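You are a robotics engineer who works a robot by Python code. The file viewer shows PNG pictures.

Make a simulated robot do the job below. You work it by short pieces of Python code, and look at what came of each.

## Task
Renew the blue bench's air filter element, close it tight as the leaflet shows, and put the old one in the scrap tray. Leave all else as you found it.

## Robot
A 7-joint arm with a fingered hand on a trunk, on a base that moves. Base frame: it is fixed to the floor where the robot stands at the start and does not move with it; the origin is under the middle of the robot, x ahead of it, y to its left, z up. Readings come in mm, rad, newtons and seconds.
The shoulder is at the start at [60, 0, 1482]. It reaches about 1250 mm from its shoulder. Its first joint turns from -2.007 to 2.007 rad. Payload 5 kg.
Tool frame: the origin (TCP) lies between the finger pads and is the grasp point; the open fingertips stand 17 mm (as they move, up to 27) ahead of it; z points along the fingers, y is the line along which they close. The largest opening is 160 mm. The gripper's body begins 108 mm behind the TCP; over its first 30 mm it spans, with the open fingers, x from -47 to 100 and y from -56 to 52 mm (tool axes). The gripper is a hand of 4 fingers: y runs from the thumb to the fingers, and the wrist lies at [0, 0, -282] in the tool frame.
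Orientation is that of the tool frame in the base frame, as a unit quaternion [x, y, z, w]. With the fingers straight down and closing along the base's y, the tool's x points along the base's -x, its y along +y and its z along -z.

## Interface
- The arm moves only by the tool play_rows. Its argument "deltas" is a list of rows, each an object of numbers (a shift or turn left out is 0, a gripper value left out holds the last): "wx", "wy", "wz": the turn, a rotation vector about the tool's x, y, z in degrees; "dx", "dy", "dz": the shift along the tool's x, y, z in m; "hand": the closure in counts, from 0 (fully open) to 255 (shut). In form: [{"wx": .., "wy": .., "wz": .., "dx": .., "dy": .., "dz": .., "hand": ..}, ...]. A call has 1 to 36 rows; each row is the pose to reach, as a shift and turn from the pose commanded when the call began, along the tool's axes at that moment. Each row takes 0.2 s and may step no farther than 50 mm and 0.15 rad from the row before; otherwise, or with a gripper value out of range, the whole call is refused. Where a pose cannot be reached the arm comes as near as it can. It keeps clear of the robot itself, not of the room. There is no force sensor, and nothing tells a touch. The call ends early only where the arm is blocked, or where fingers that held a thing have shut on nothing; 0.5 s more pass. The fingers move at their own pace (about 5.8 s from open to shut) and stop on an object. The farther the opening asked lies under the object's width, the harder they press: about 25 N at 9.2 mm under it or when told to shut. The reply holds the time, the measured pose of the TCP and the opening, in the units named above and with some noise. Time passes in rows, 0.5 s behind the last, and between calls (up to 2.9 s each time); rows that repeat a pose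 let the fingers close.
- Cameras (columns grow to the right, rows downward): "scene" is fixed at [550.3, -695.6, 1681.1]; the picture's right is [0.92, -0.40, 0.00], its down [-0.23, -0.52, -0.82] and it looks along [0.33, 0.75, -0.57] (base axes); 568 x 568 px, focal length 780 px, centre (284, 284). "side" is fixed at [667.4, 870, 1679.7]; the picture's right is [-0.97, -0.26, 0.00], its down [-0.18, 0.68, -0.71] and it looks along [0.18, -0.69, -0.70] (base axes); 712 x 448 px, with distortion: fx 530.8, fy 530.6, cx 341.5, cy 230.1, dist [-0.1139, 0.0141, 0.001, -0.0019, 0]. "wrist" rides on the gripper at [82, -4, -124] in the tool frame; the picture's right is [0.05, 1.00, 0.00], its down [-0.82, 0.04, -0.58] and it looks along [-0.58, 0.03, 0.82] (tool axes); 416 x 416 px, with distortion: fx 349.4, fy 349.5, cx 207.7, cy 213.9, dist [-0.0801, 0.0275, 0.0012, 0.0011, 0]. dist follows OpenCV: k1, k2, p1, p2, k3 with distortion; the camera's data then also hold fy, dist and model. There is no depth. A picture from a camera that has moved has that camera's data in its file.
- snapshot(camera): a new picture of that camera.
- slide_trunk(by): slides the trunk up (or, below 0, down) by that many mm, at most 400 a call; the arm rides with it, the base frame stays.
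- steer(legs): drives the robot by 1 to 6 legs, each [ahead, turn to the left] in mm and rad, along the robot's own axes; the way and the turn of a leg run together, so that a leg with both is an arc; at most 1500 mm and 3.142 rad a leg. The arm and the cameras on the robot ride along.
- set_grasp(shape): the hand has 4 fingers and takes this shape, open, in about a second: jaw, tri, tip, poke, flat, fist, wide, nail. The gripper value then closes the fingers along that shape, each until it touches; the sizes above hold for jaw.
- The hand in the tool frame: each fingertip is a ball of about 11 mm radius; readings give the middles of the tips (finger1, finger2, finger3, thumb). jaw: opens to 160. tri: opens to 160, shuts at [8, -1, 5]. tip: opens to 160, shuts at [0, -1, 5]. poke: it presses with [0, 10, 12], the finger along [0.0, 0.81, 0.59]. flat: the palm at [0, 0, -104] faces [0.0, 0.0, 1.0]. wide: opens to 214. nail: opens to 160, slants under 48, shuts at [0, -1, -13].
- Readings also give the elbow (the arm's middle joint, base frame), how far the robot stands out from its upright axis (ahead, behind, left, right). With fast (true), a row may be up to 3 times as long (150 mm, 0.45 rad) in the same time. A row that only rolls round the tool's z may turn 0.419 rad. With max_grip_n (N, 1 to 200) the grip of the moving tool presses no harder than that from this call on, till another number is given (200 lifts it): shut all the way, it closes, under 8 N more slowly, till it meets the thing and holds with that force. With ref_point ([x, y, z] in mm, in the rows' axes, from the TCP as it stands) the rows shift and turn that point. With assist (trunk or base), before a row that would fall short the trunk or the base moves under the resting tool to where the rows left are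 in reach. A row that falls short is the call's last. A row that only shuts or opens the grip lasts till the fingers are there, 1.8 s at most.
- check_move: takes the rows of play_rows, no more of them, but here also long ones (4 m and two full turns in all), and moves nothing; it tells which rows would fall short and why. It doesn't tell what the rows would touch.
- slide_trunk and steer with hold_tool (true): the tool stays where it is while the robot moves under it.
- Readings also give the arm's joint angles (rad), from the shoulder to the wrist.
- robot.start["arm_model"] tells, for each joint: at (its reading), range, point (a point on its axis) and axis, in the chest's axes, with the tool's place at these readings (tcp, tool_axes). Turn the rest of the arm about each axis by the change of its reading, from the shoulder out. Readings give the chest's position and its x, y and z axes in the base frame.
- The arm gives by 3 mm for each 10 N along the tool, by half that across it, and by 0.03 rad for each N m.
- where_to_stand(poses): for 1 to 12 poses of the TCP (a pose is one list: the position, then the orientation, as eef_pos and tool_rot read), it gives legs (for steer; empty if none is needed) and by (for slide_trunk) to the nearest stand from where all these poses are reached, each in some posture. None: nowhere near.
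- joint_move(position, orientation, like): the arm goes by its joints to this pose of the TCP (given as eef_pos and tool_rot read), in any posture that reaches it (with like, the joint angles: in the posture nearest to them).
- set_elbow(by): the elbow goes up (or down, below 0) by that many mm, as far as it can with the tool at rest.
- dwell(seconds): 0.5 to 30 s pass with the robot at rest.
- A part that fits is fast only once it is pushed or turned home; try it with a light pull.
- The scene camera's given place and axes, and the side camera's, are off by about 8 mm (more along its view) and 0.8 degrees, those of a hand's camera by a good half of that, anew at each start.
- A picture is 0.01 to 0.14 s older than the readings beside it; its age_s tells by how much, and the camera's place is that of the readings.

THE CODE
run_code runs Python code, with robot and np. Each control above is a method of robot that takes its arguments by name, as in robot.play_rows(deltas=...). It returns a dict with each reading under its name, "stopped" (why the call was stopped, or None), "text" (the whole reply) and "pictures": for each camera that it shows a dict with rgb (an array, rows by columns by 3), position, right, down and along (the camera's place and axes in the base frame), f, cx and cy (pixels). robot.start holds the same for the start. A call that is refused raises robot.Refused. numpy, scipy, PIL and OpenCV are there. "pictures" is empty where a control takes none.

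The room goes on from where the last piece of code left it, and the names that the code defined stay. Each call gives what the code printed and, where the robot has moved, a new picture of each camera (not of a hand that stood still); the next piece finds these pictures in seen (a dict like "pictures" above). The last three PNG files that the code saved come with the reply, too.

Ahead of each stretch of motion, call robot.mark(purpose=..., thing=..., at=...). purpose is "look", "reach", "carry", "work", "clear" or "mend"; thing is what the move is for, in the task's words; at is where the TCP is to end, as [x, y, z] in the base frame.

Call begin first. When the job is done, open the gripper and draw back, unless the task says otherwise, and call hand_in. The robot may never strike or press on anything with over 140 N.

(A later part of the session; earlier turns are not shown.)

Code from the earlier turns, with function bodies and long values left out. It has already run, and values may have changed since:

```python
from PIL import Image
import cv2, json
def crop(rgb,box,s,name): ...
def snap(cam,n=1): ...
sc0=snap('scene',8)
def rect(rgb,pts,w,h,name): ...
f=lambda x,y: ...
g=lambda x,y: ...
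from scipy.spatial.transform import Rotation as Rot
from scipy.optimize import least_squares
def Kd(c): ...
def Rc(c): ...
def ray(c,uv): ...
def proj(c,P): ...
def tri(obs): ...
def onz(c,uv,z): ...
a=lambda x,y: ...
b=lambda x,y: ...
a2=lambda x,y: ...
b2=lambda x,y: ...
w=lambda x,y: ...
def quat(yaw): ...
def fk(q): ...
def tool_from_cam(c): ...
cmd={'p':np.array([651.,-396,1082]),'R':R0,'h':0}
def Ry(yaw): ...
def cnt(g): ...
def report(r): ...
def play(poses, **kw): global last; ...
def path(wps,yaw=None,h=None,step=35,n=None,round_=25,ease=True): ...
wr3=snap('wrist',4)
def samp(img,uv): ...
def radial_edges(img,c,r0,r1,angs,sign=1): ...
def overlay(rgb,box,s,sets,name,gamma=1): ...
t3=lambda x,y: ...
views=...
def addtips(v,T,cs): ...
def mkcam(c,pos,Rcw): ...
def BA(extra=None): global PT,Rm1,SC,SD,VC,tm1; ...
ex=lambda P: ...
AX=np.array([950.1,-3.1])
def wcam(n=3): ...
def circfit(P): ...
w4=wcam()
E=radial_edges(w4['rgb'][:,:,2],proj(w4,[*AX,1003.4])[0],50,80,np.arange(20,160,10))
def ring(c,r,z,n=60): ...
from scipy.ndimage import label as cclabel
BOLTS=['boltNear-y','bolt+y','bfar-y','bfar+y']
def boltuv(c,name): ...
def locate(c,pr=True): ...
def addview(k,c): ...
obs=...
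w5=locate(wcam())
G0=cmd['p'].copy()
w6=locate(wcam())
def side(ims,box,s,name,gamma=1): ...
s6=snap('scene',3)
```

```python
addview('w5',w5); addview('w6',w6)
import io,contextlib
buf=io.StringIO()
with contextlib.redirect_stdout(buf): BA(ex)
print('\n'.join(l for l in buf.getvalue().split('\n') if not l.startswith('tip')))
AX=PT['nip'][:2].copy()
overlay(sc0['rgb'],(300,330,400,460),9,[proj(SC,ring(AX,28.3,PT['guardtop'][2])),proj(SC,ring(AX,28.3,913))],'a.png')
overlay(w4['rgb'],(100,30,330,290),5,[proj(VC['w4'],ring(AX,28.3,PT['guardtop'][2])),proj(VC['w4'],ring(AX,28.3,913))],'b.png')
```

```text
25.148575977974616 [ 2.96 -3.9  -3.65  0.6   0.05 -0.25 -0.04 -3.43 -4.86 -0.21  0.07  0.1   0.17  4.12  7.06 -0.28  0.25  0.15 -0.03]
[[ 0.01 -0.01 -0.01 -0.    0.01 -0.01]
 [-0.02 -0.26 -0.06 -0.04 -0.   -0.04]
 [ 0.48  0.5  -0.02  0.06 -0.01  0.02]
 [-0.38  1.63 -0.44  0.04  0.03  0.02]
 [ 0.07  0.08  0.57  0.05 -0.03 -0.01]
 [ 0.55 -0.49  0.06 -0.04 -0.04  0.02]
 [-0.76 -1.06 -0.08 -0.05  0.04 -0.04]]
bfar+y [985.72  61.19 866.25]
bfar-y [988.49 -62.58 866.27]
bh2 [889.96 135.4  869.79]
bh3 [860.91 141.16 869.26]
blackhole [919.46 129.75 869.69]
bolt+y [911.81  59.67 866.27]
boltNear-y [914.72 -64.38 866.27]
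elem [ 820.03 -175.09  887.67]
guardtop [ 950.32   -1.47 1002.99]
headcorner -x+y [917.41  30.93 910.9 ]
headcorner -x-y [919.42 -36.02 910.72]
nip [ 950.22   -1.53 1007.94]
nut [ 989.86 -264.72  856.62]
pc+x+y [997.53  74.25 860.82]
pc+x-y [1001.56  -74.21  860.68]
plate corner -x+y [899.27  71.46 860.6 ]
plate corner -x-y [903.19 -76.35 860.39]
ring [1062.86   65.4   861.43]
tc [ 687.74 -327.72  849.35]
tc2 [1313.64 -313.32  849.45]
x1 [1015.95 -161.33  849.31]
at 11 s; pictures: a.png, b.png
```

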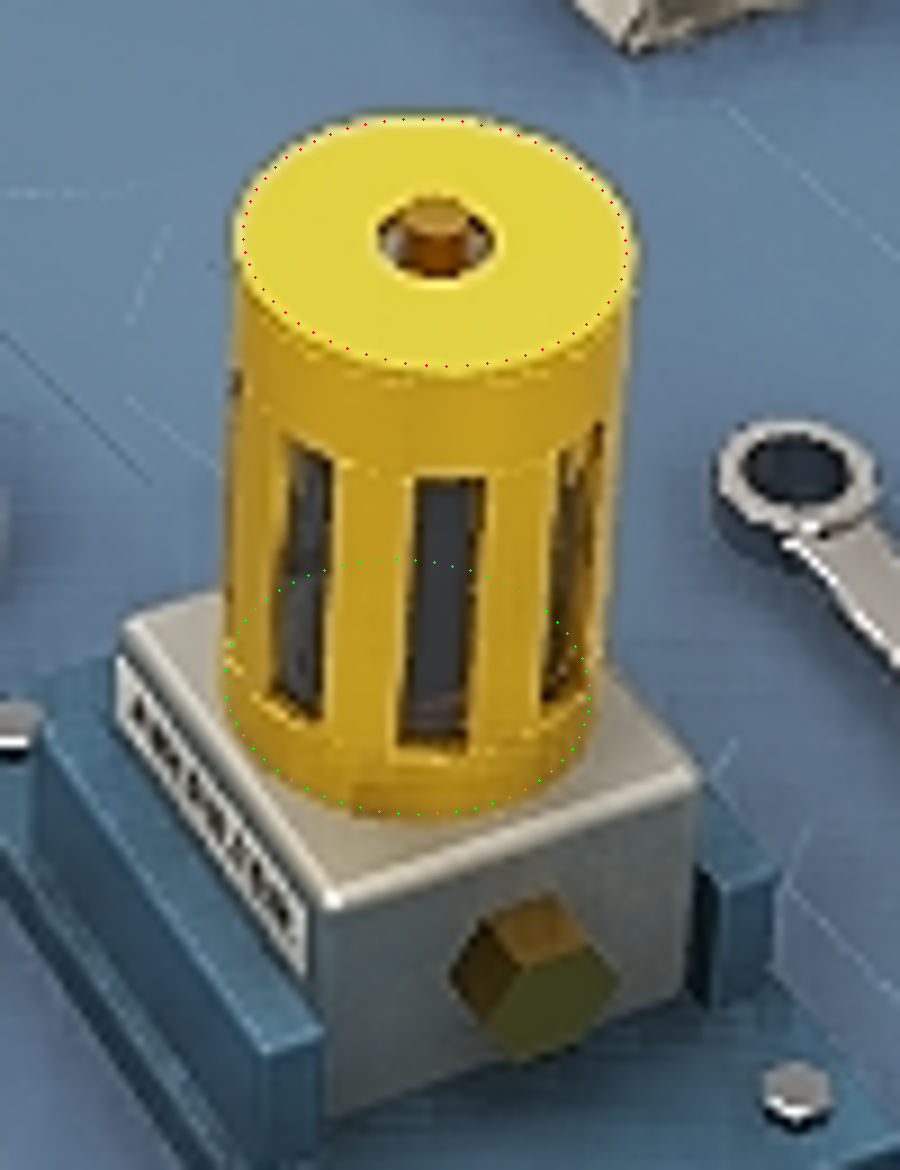

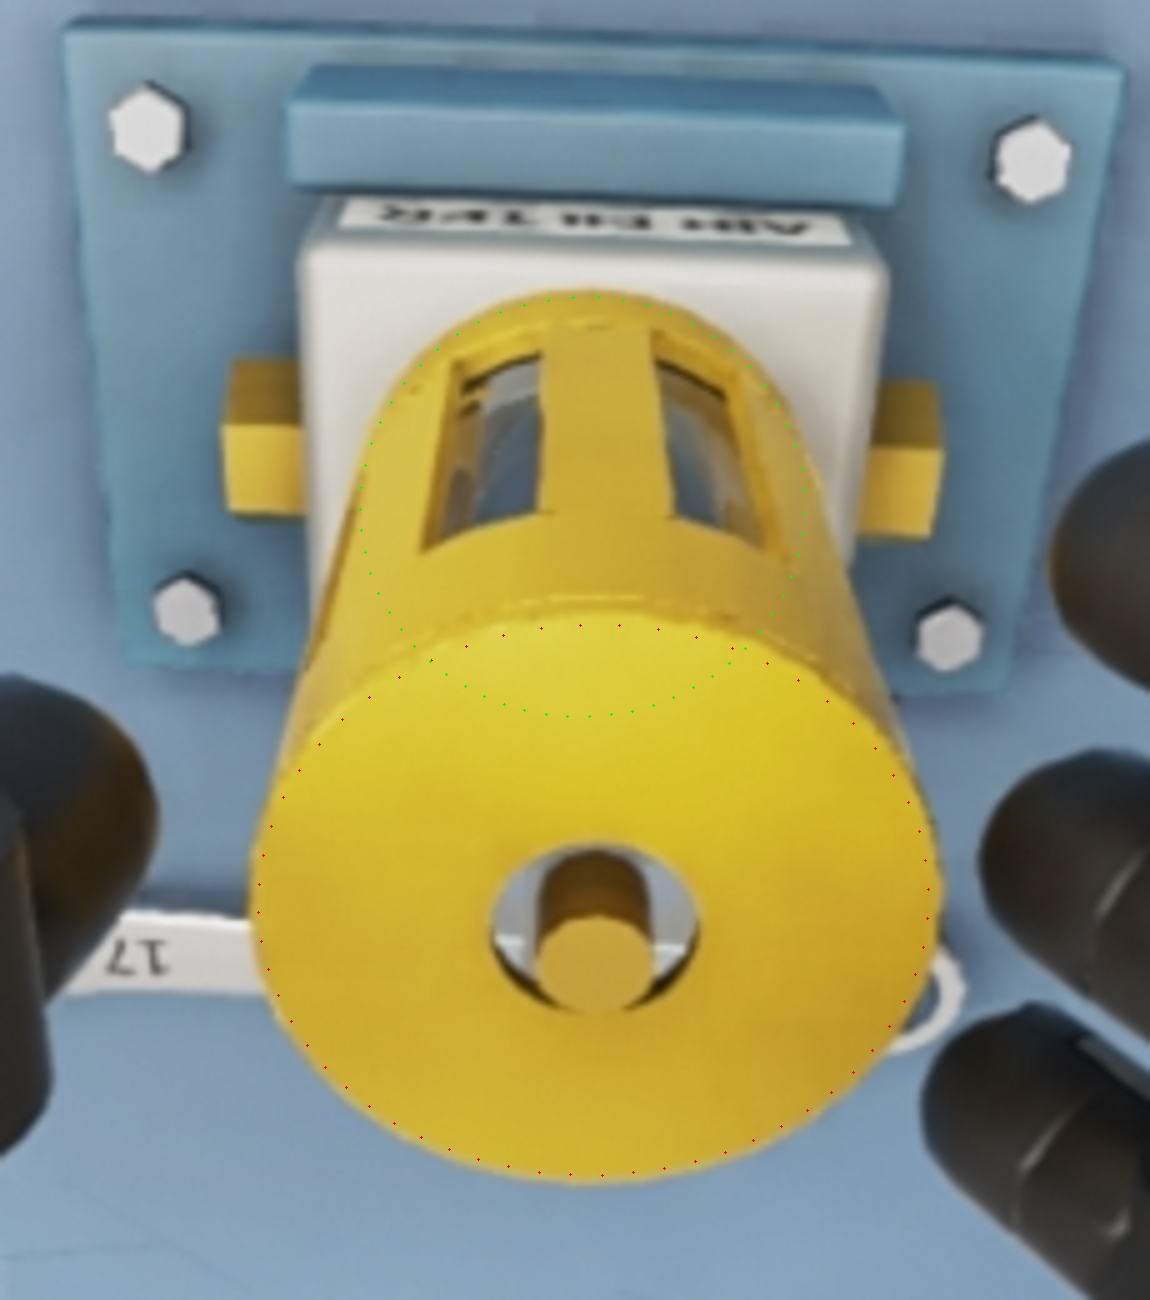

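```python
ZT=849.7
PG=np.array([940,-170,932.5])
robot.mark(purpose='carry',thing='yellow guard (set aside)',at=list(PG))
P=path([[950.5,-2.3,1128],[940,-170,1090],[940,-170,945]],step=26,round_=22)
P+=[(PG+[0,0,d],0,None) for d in (7,3,0)]
print(len(P))
r=play(P)
w7=wcam(); s7=snap('scene',4); d7=snap('side',4)
side([w6['rgb'],w7['rgb']],(110,30,330,290),3.5,'a.png')
crop(s7['rgb'],(280,320,480,568),5,'b.png'); crop(d7['rgb'],(270,90,400,250),7,'c.png')
```

```text
20
t 15.5 stop None cmd [ 940.  -170.   932.5] 0 err [ 0.9 -1.8  0.6] rot [0.11 0.11 0.11] gap 44.4
   tips [[29.8, 23.2, 6.3], [-0.2, 40.2, 5.9], [-31.0, 24.7, 5.3], [0.1, -36.8, 4.0]] q [0.319, 1.201, 0.099, 1.552, -0.237, 0.401, -1.635] trunk [-837.0, 153.0]
at 15 s; pictures: scene, wrist, side, a.png, b.png, c.png
```

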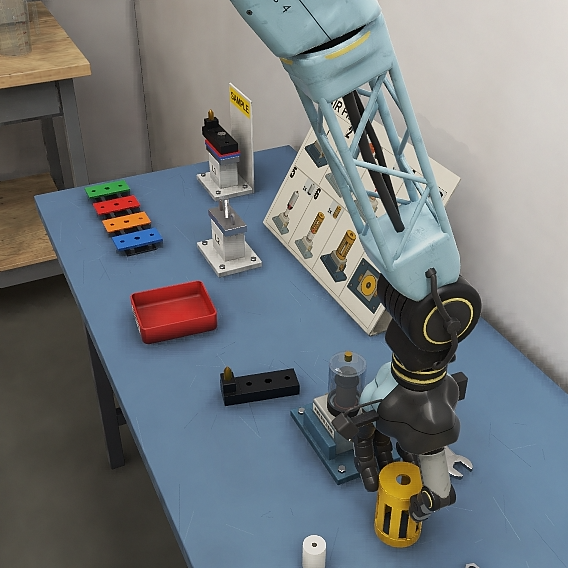

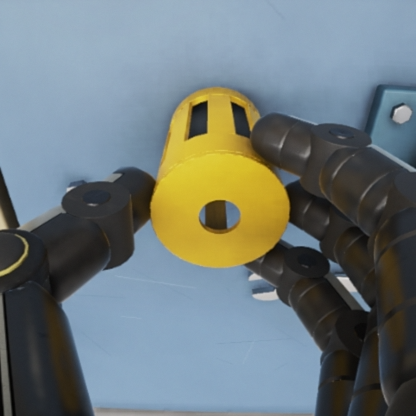

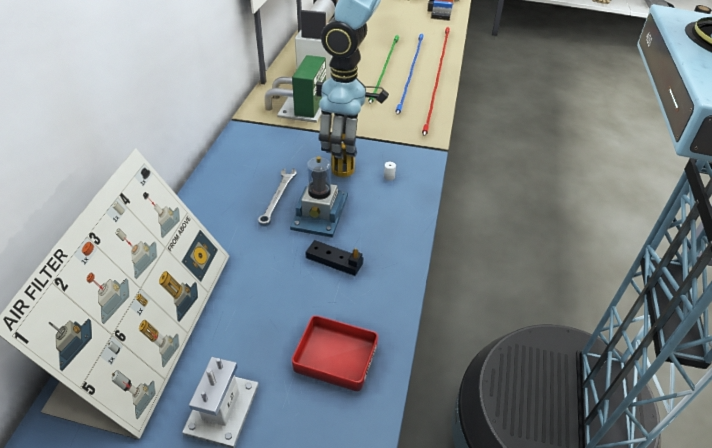

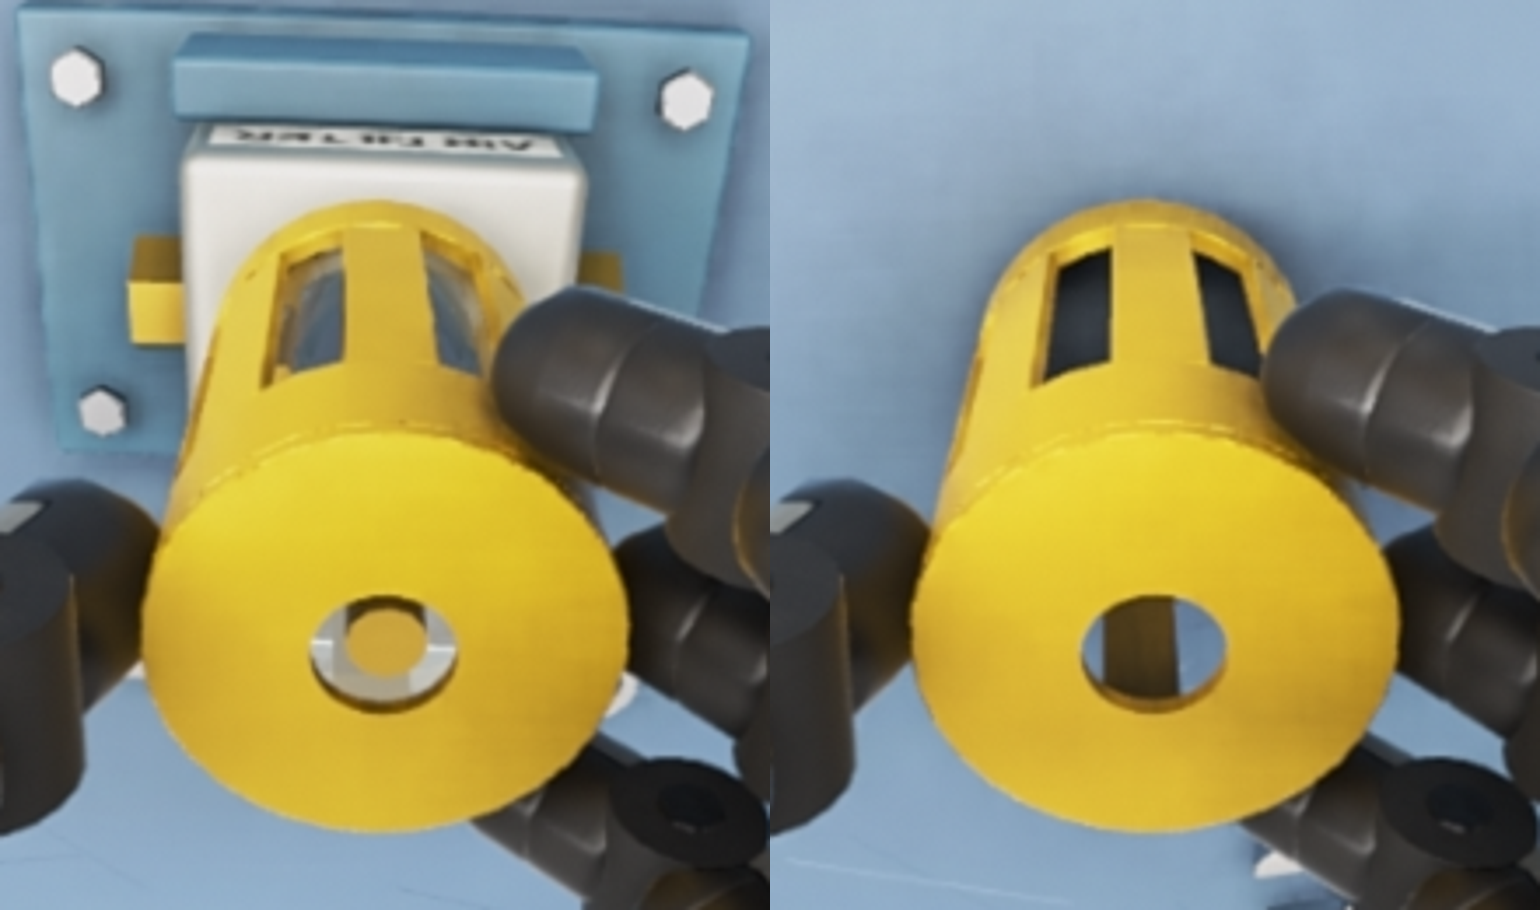

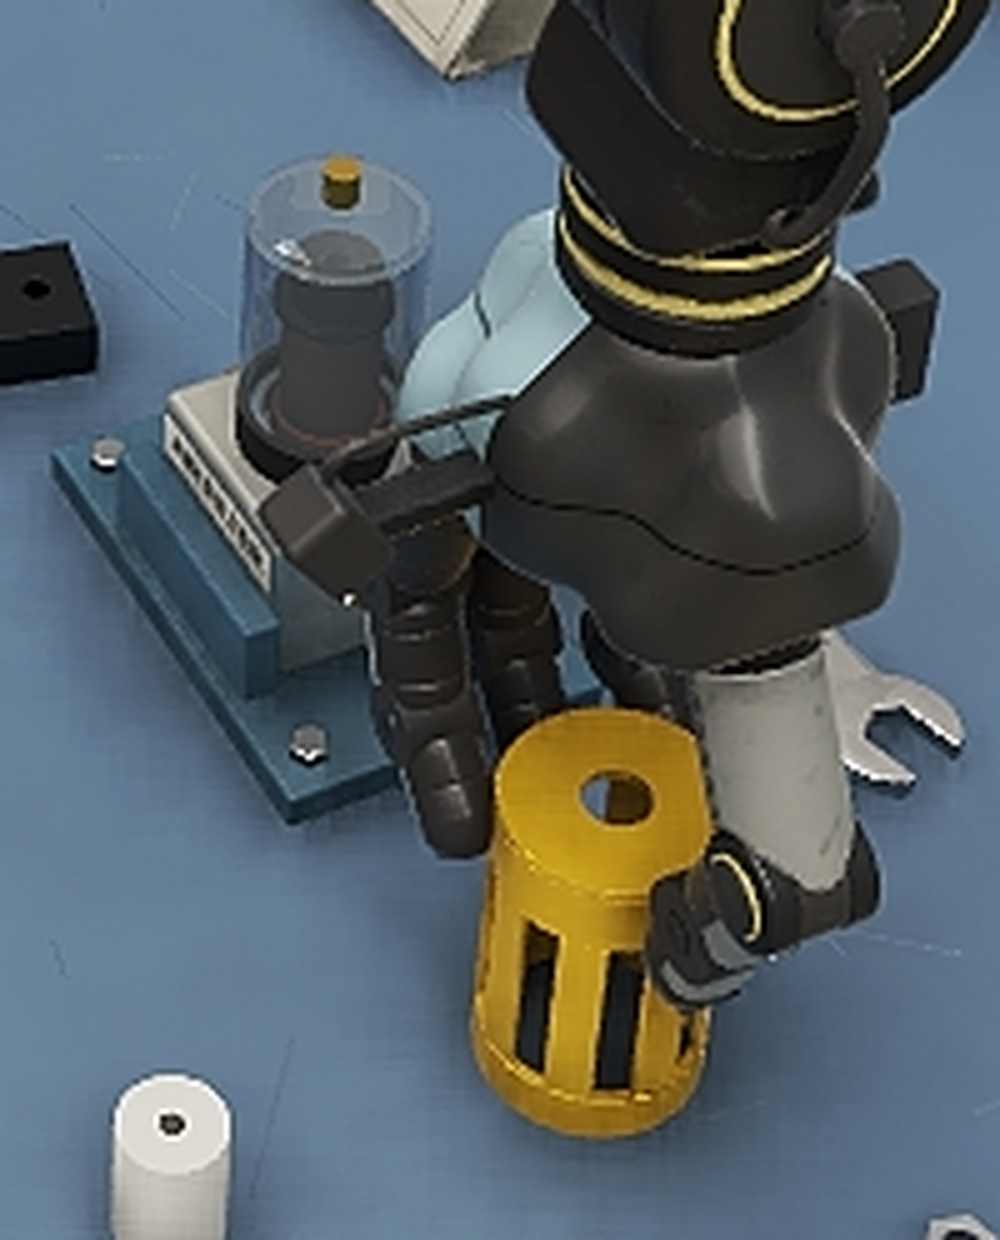

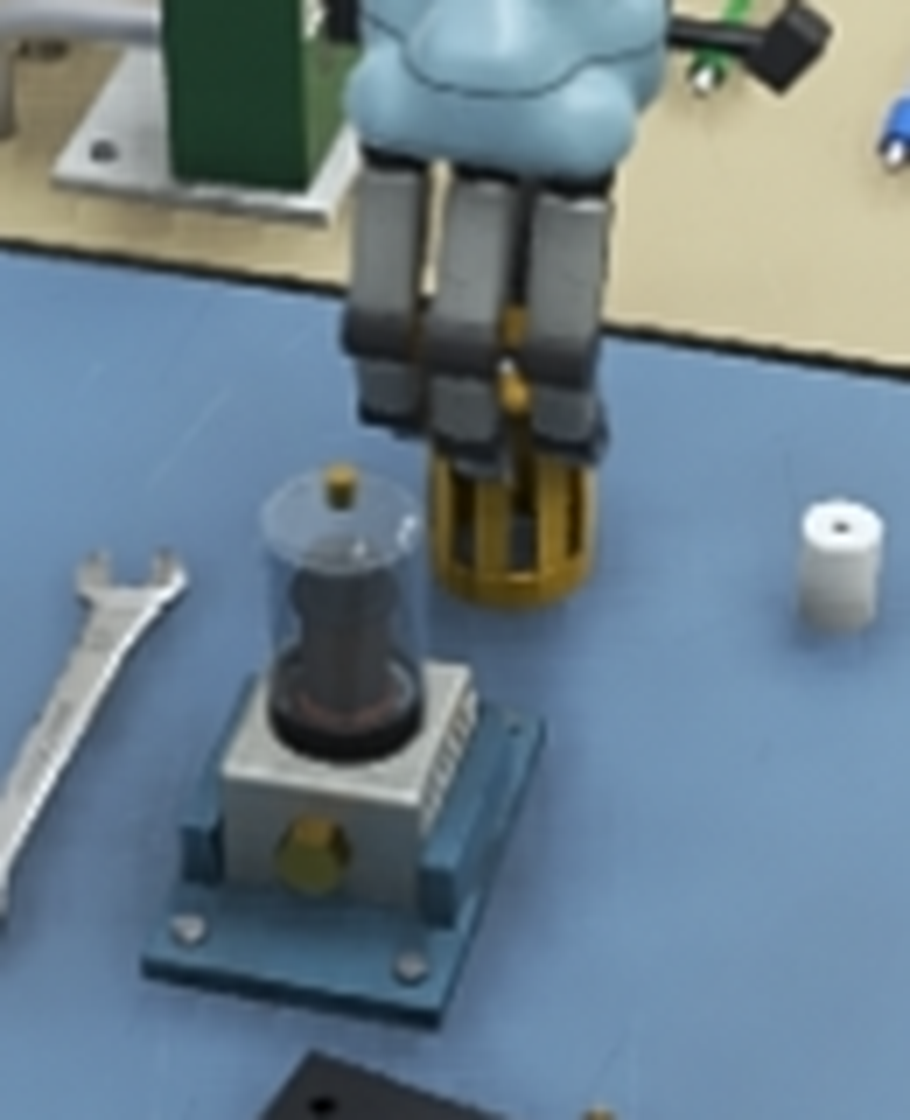

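```python
robot.mark(purpose='clear',thing='yellow guard',at=list(PG))
r=play([(cmd['p'],0,cnt(76))])
w8=wcam()
E=radial_edges(w8['rgb'][:,:,2],t3(657,649),45,80,np.r_[-30:-10:5,10:165:10,185:215:8])
print('guard',circfit(np.array([onz(w8,e,ZT+90) for e in E])))
if r['finger_gap']>66:
    robot.mark(purpose='reach',thing='bowl of the air filter',at=[950,-1.5,989])
    P=path([[940,-170,1045],[950.2,-1.5,1045]],yaw=-170,n=21,round_=60,ease=False)
    r=play(P)
    w9=locate(wcam()); s9=snap('scene',4)
    overlay(w9['rgb'],(0,0,416,416),3,[proj(w9,ring(AX,24,998)),proj(w9,[PT[n] for n in BOLTS+['nip']])],'a.png')
    overlay(s7['rgb'],(300,330,400,460),9,[proj(SC,ring(AX,24,998)),proj(SC,ring(AX,24,913))],'b.png')
```

```text
t 17.7 stop None cmd [ 940.  -170.   932.5] 0 err [-0.4 -0.2 -1.2] rot [0.11 0.11 0.11] gap 76.2
   tips [[30.3, 47.7, 6.0], [-0.2, 49.3, 5.9], [-29.5, 48.2, 6.6], [0.0, -51.2, 3.1]] q [0.319, 1.203, 0.098, 1.553, -0.239, 0.398, -1.634] trunk [-837.0, 153.0]
guard (array([ 939.96, -170.07,   29.4 ]), np.float64(0.7561734747226954))
t 22.5 stop None cmd [ 950.2   -1.5 1045. ] -170.0 err [-2.4 -1.4 -0.3] rot [ 0.01 -0.11 -0.02] gap 76.2
   tips [[30.3, 47.7, 6.0], [-0.2, 49.3, 5.9], [-29.5, 48.2, 6.6], [0.0, -51.2, 3.1]] q [-0.379, 1.077, -0.525, 1.696, 0.869, 0.614, 0.738] trunk [-837.0, 153.0]
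  locate 4 tcp [ 948.73   -4.33 1043.89] -cmd [-1.47 -2.83 -1.11] d [ 0.93 -1.43 -0.81 -0.03 -0.02  0.02] cost 4.4
at 22 s; pictures: scene, wrist, side, a.png, b.png
```

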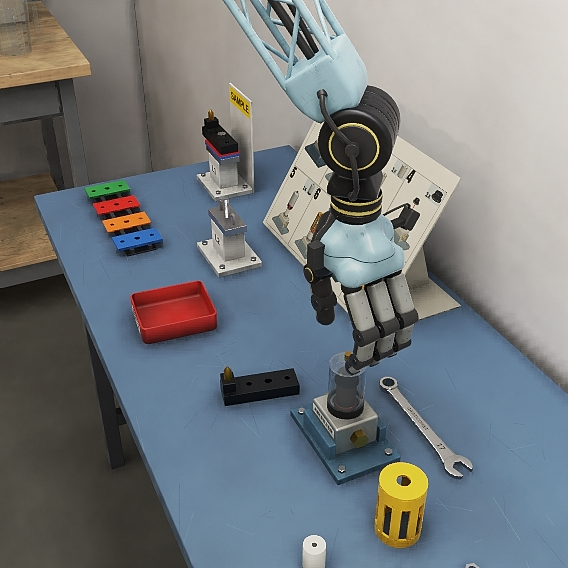

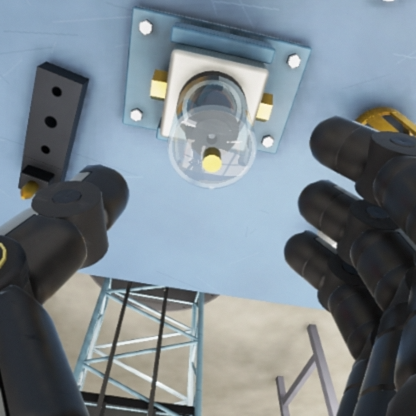

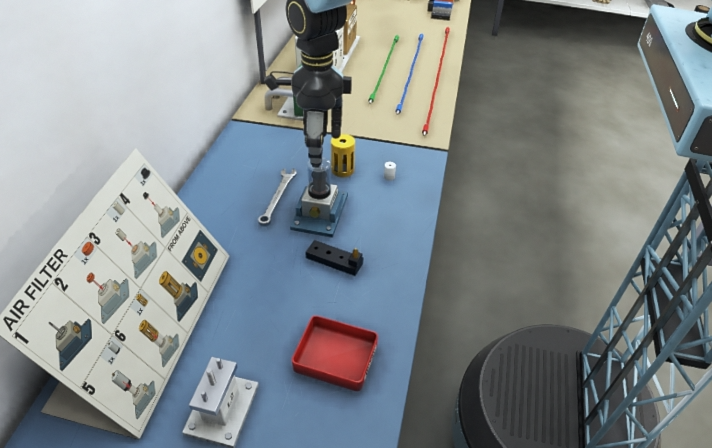

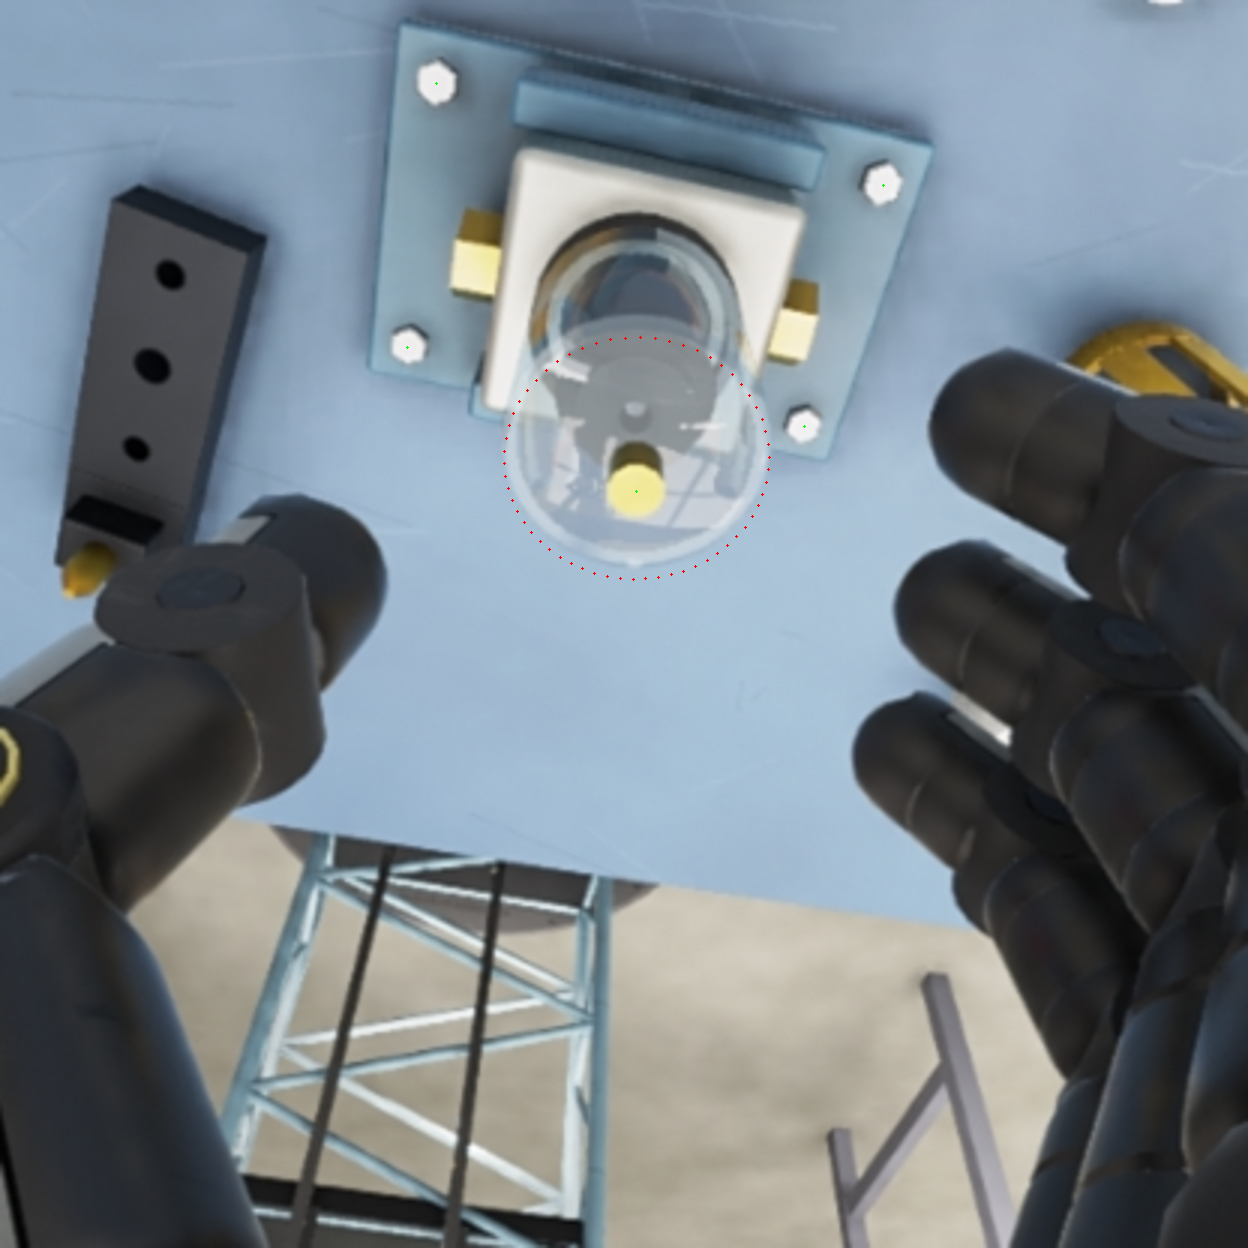

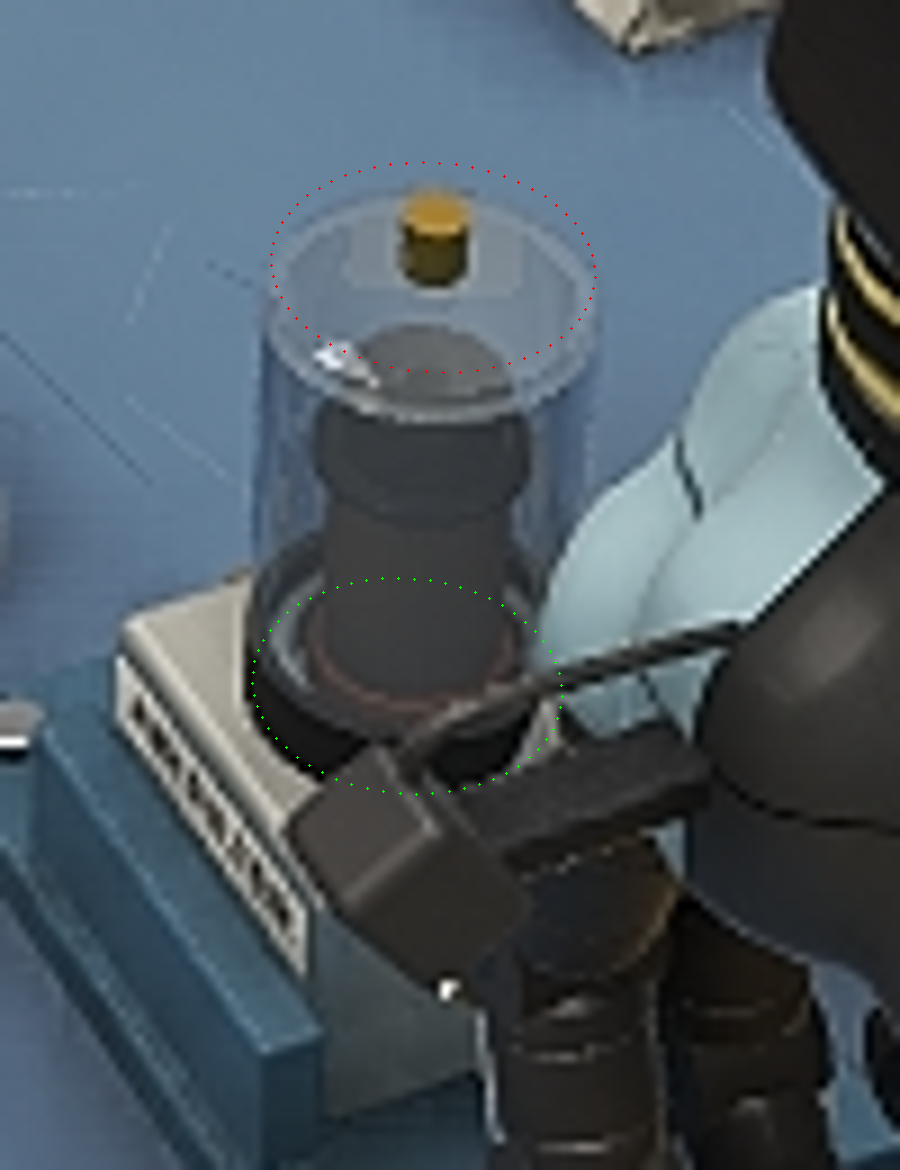

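```python
def qBA():
    global AX
    buf=io.StringIO()
    with contextlib.redirect_stdout(buf): BA(ex)
    L=[l for l in buf.getvalue().split('\n') if not l.startswith(('tip','p','head','b','ring'))]; print('\n'.join(L)); AX=PT['nip'][:2].copy()
addview('w9',w9); obs+=[('w9','nip',t3(635.5,490),.3),('w9','blackhole',t3(170,274),.4),('w9','bh2',t3(152,366),.4),('w9','bh3',t3(136,449),.4)]
qBA()
print(last['text'])
r=play(path([[AX[0]+.7,AX[1]+1,984]],yaw=-240,h=cnt(66),n=9,ease=False))
print(r['text'])
w10=locate(wcam())
overlay(w10['rgb'],(0,0,416,416),3,[proj(w10,ring(AX,25,991)),proj(w10,[PT[n] for n in BOLTS+['nip']])],'a.png')
crop(s9['rgb'],(300,330,400,460),9,'b.png')
```

```text
28.83578008005119 [ 3.18 -3.73 -4.23  0.6   0.07 -0.28  0.01 -3.32 -3.93 -0.21  0.09  0.13 -0.22  4.72  7.9  -0.28  0.28  0.18 -0.2 ]
[[ 0.03 -0.02  0.01 -0.   -0.   -0.02]
 [ 0.   -0.24 -0.03 -0.04 -0.01 -0.04]
 [ 0.48  0.63  0.02  0.07 -0.01  0.02]
 [-0.47  1.94 -0.34  0.03  0.04  0.03]
 [-0.06  0.38  0.69  0.04 -0.04 -0.02]
 [ 0.46 -0.28  0.12 -0.03 -0.03  0.01]
 [-0.85 -0.84 -0.02 -0.05  0.04 -0.04]
 [ 0.3  -0.9  -0.41  0.   -0.02  0.02]]
elem [ 819.75 -174.71  888.18]
guardtop [ 950.02   -0.95 1003.55]
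nip [ 949.92   -0.99 1008.5 ]
nut [ 989.64 -264.29  857.04]
tc [ 687.44 -327.44  849.87]
tc2 [1313.24 -312.74  849.96]
x1 [1015.68 -160.88  849.83]

clock: 22.5
eef_pos: [947.8, -2.9, 1044.7]
tool_rot: [0.996, 0.087, 0.001, 0.0]
finger_gap: 76.2
shape: jaw
fingertips: [[30.3, 47.7, 6.0], [-0.2, 49.3, 5.9], [-29.5, 48.2, 6.6], [0.0, -51.2, 3.1]]
joint angles: [-0.379, 1.077, -0.525, 1.696, 0.869, 0.614, 0.738]
elbow: [696.8, 150.2, 1687.6]
joints allow a turn about the tool's z of: [2.443, -5.236]
trunk travel left (down, up): [-837.0, 153.0]
robot x, y, heading: [207.7, 1.3, 0.005]
stands out: [849.0, 310.0, 350.0, 350.0]
chest position: [205.6, -0.1, 1481.0]
chest axes: [[1.0, 0.0, -0.0002], [0.0, 1.0, 0.0003], [0.0002, -0.0003, 1.0]]
t 24.6 stop None cmd [950.62   0.01 984.  ] -240.0 err [ 1.78 -0.11 -1.3 ] rot [ 0.02  0.26 -0.41] gap 65.5
   tips [[30.4, 42.5, 6.2], [0.6, 43.2, 5.8], [-29.3, 43.4, 6.2], [0.1, -45.5, 4.5]] q [-0.475, 1.257, -0.67, 1.634, 1.152, 0.705, 1.813] trunk [-837.0, 153.0]
clock: 24.6
eef_pos: [952.4, -0.1, 982.7]
tool_rot: [0.864, -0.503, -0.002, 0.001]
finger_gap: 65.5
shape: jaw
fingertips: [[30.4, 42.5, 6.2], [0.6, 43.2, 5.8], [-29.3, 43.4, 6.2], [0.1, -45.5, 4.5]]
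joint angles: [-0.475, 1.257, -0.67, 1.634, 1.152, 0.705, 1.813]
elbow: [708.6, 196.4, 1604.3]
joints allow a turn about the tool's z of: [1.222, -6.283]
trunk travel left (down, up): [-837.0, 153.0]
robot x, y, heading: [207.7, 1.3, 0.005]
stands out: [833.0, 310.0, 350.0, 350.0]
chest position: [205.9, 0.8, 1483.4]
chest axes: [[1.0, 0.0, -0.0001], [0.0, 1.0, -0.0002], [0.0001, 0.0002, 1.0]]
  locate 2 tcp [950.01  -1.19 983.35] -cmd [-0.61 -1.2  -0.65] d [-2.39 -1.09  0.65  0.05  0.01  0.28] cost 18.5
at 25 s; pictures: scene, wrist, side, a.png, b.png
```

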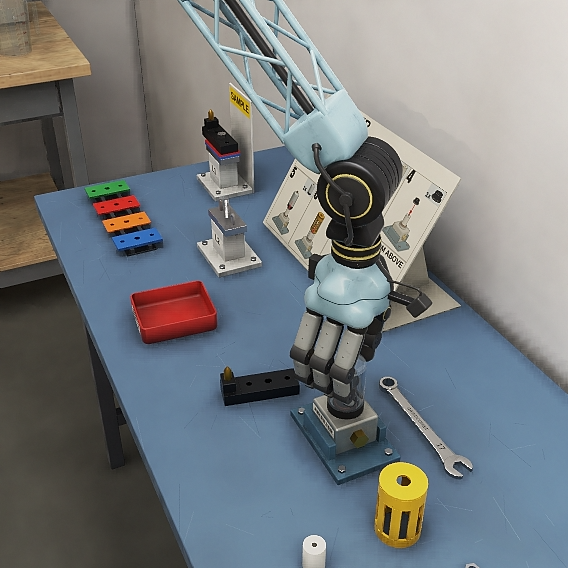

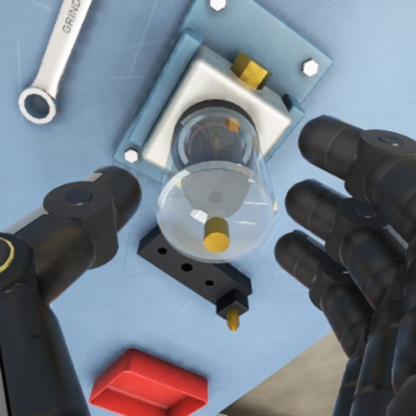

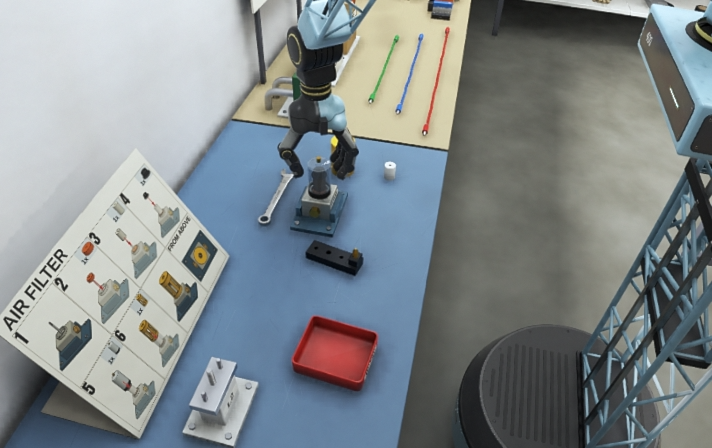

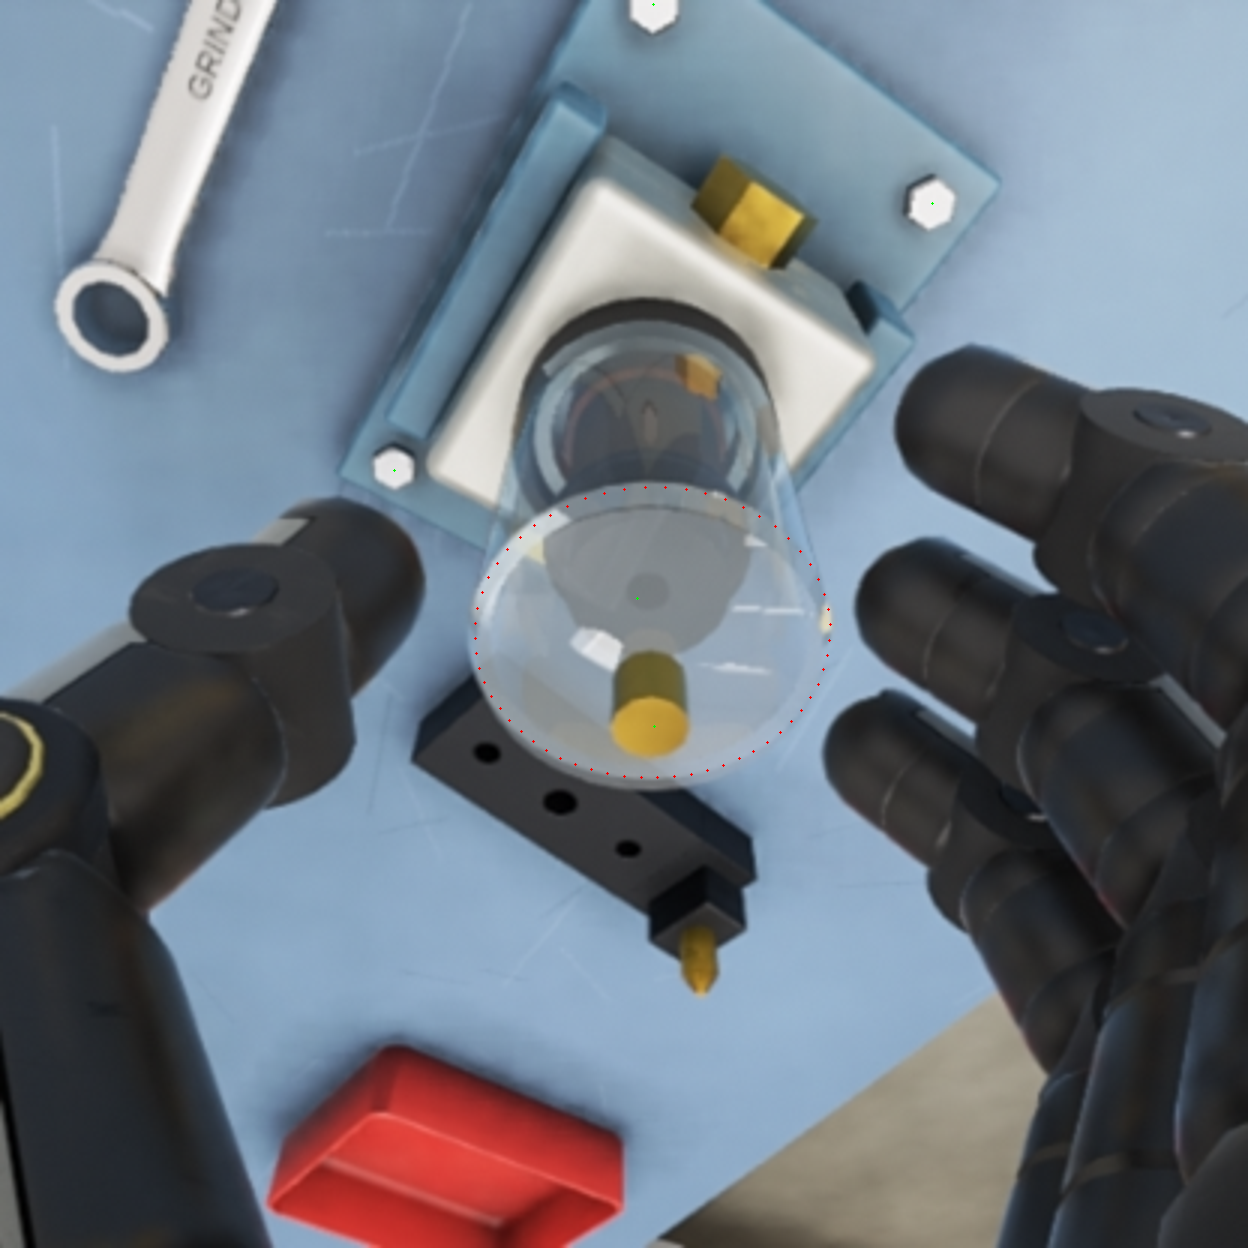

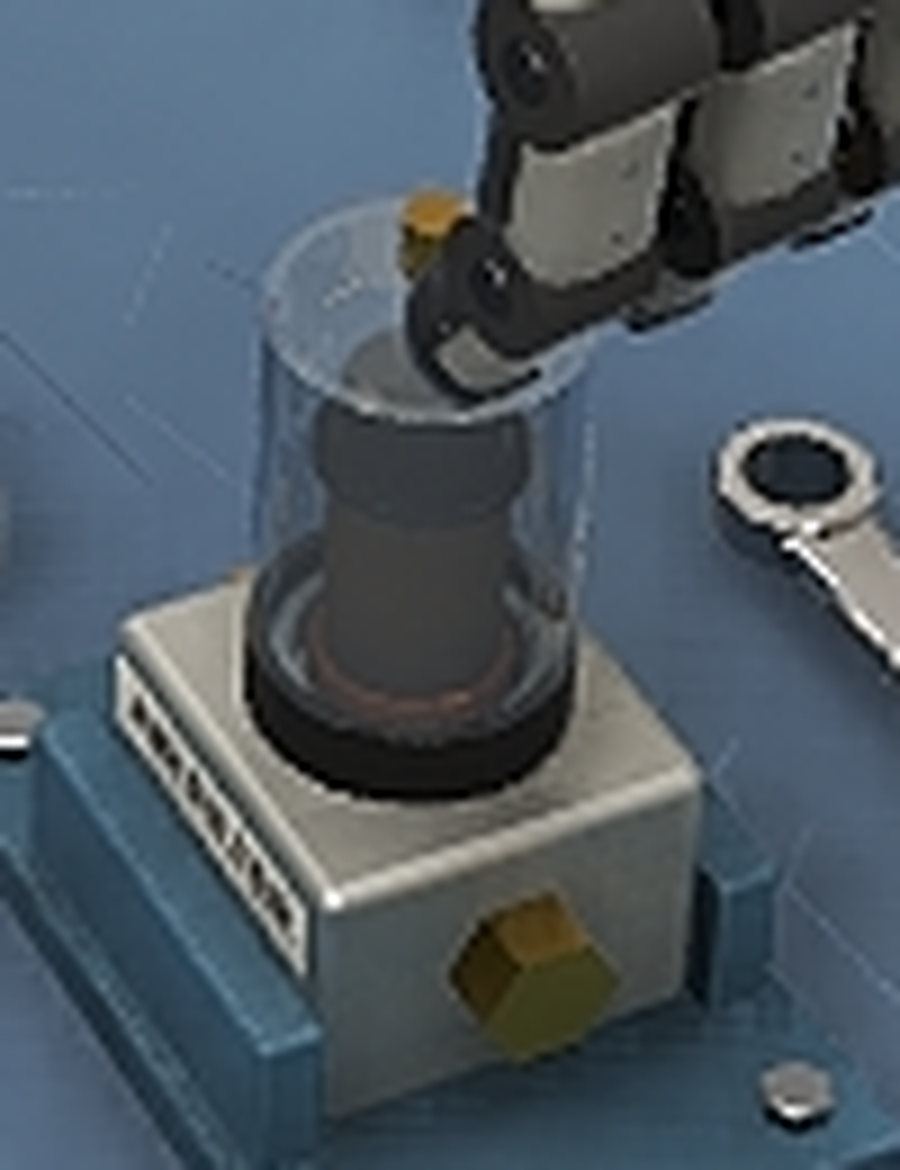

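```python
def locate(c,pr=True,extra=[]):
    T=c['T'];p=np.array(T['eef_pos']);R=Rot.from_quat(T['tool_rot'])
    O=[(PT[n],boltuv(c,n)) for n in BOLTS];O=[o for o in O if o[1] is not None]+list(extra)
    def cam(d):
        Rt=(Rot.from_rotvec(d[3:],degrees=True)*R).as_matrix(); return mkcam(c,p+d[:3]+Rt@tm1,Rt@Rm1)
    s=least_squares(lambda d:np.concatenate([d[:3]/1.,d[3:]/[.1,.1,.2]]+[(proj(cam(d),n)[0]-uv)/.2 for n,uv in O]),np.zeros(6))
    d=cam(s.x);d['tcp']=p+s.x[:3];d['R']=Rot.from_rotvec(s.x[3:],degrees=True)*R
    if pr: print('  locate',len(O),'tcp',d['tcp'],'-cmd',d['tcp']-c['cmd']['p'],'rot',(d['R']*c['cmd']['R'].inv()).as_rotvec(degrees=True),'cost',round(s.cost,1))
    return d
def nipuv(c):
    im=c['rgb']; y=(im[:,:,0]-im[:,:,2])/(im[:,:,0]+im[:,:,2]+10); m=np.zeros((416,416),bool); m[195:275,195:240]=True
    L,n=cclabel((y>.2)&m); k=np.argmax(np.bincount(L.ravel())[1:])+1; yy,xx=np.nonzero(L==k); return np.array([xx.mean()+.5,yy.mean()+.5,len(xx)])
def bowl_edge(s):
    v=np.array([samp(s['rgb'].mean(2),np.c_[np.full(160,u),np.arange(410,426,.1)]) for u in (343,344,345,346,347)]).mean(0)
    lo=v[:90].min(); hi=v[110:130].mean(); i=np.argmin(v[:90]); j=i+np.argmax(v[i:]>(lo+hi)/2); return 410+j*.1
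print('edge0',bowl_edge(s9))
robot.mark(purpose='work',thing='bowl (unscrew)',at=list(cmd['p']))
r=play([(cmd['p'],cmd['yaw'],255)],max_grip_n=25)
w11=locate(wcam()); print(nipuv(w10),nipuv(w11))
B0=cmd['p'].copy()
r=play(path([B0+[0,0,2]],yaw=-195,n=6))
w12=locate(wcam()); s12=snap('scene',3); print(nipuv(w12),bowl_edge(s12))
side([w11['rgb'],w12['rgb']],(110,30,330,290),3.5,'a.png');side([s9['rgb'],s12['rgb']],(300,330,400,460),7,'b.png')
```

```text
edge0 419.2
t 27.9 stop None cmd [950.62   0.01 984.  ] -240.0 err [-0.12 -0.71 -1.8 ] rot [0.17 0.3  0.16] gap 34.2
   tips [[30.5, 14.9, 4.6], [0.2, 33.8, 5.0], [-30.5, 14.3, 7.6], [0.4, -34.2, 3.0]] q [-0.475, 1.257, -0.67, 1.634, 1.15, 0.705, 1.808] trunk [-837.0, 153.0]
  locate 2 tcp [949.51  -1.34 982.88] -cmd [-1.11 -1.36 -1.12] rot [0.16 0.32 0.21] cost 1.0
[216.55 235.94 683.  ] [216.15 236.25 703.  ]
t 29.5 stop None cmd [950.62   0.01 986.  ] -195.0 err [-0.62 -1.31 -3.  ] rot [-0.34  0.04  0.07] gap 32.7
   tips [[30.3, 12.8, 6.7], [0.1, 33.5, 6.6], [-29.9, 13.3, 6.6], [0.4, -34.2, 3.0]] q [-0.403, 1.203, -0.557, 1.641, 1.009, 0.614, 1.1] trunk [-837.0, 153.0]
  locate 2 tcp [949.51  -1.31 983.32] -cmd [-1.1  -1.33 -2.68] rot [-0.4   0.05 -1.14] cost 21.9
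[215.56 235.73 693.  ] 419.1
at 29 s; pictures: scene, wrist, side, a.png, b.png
```

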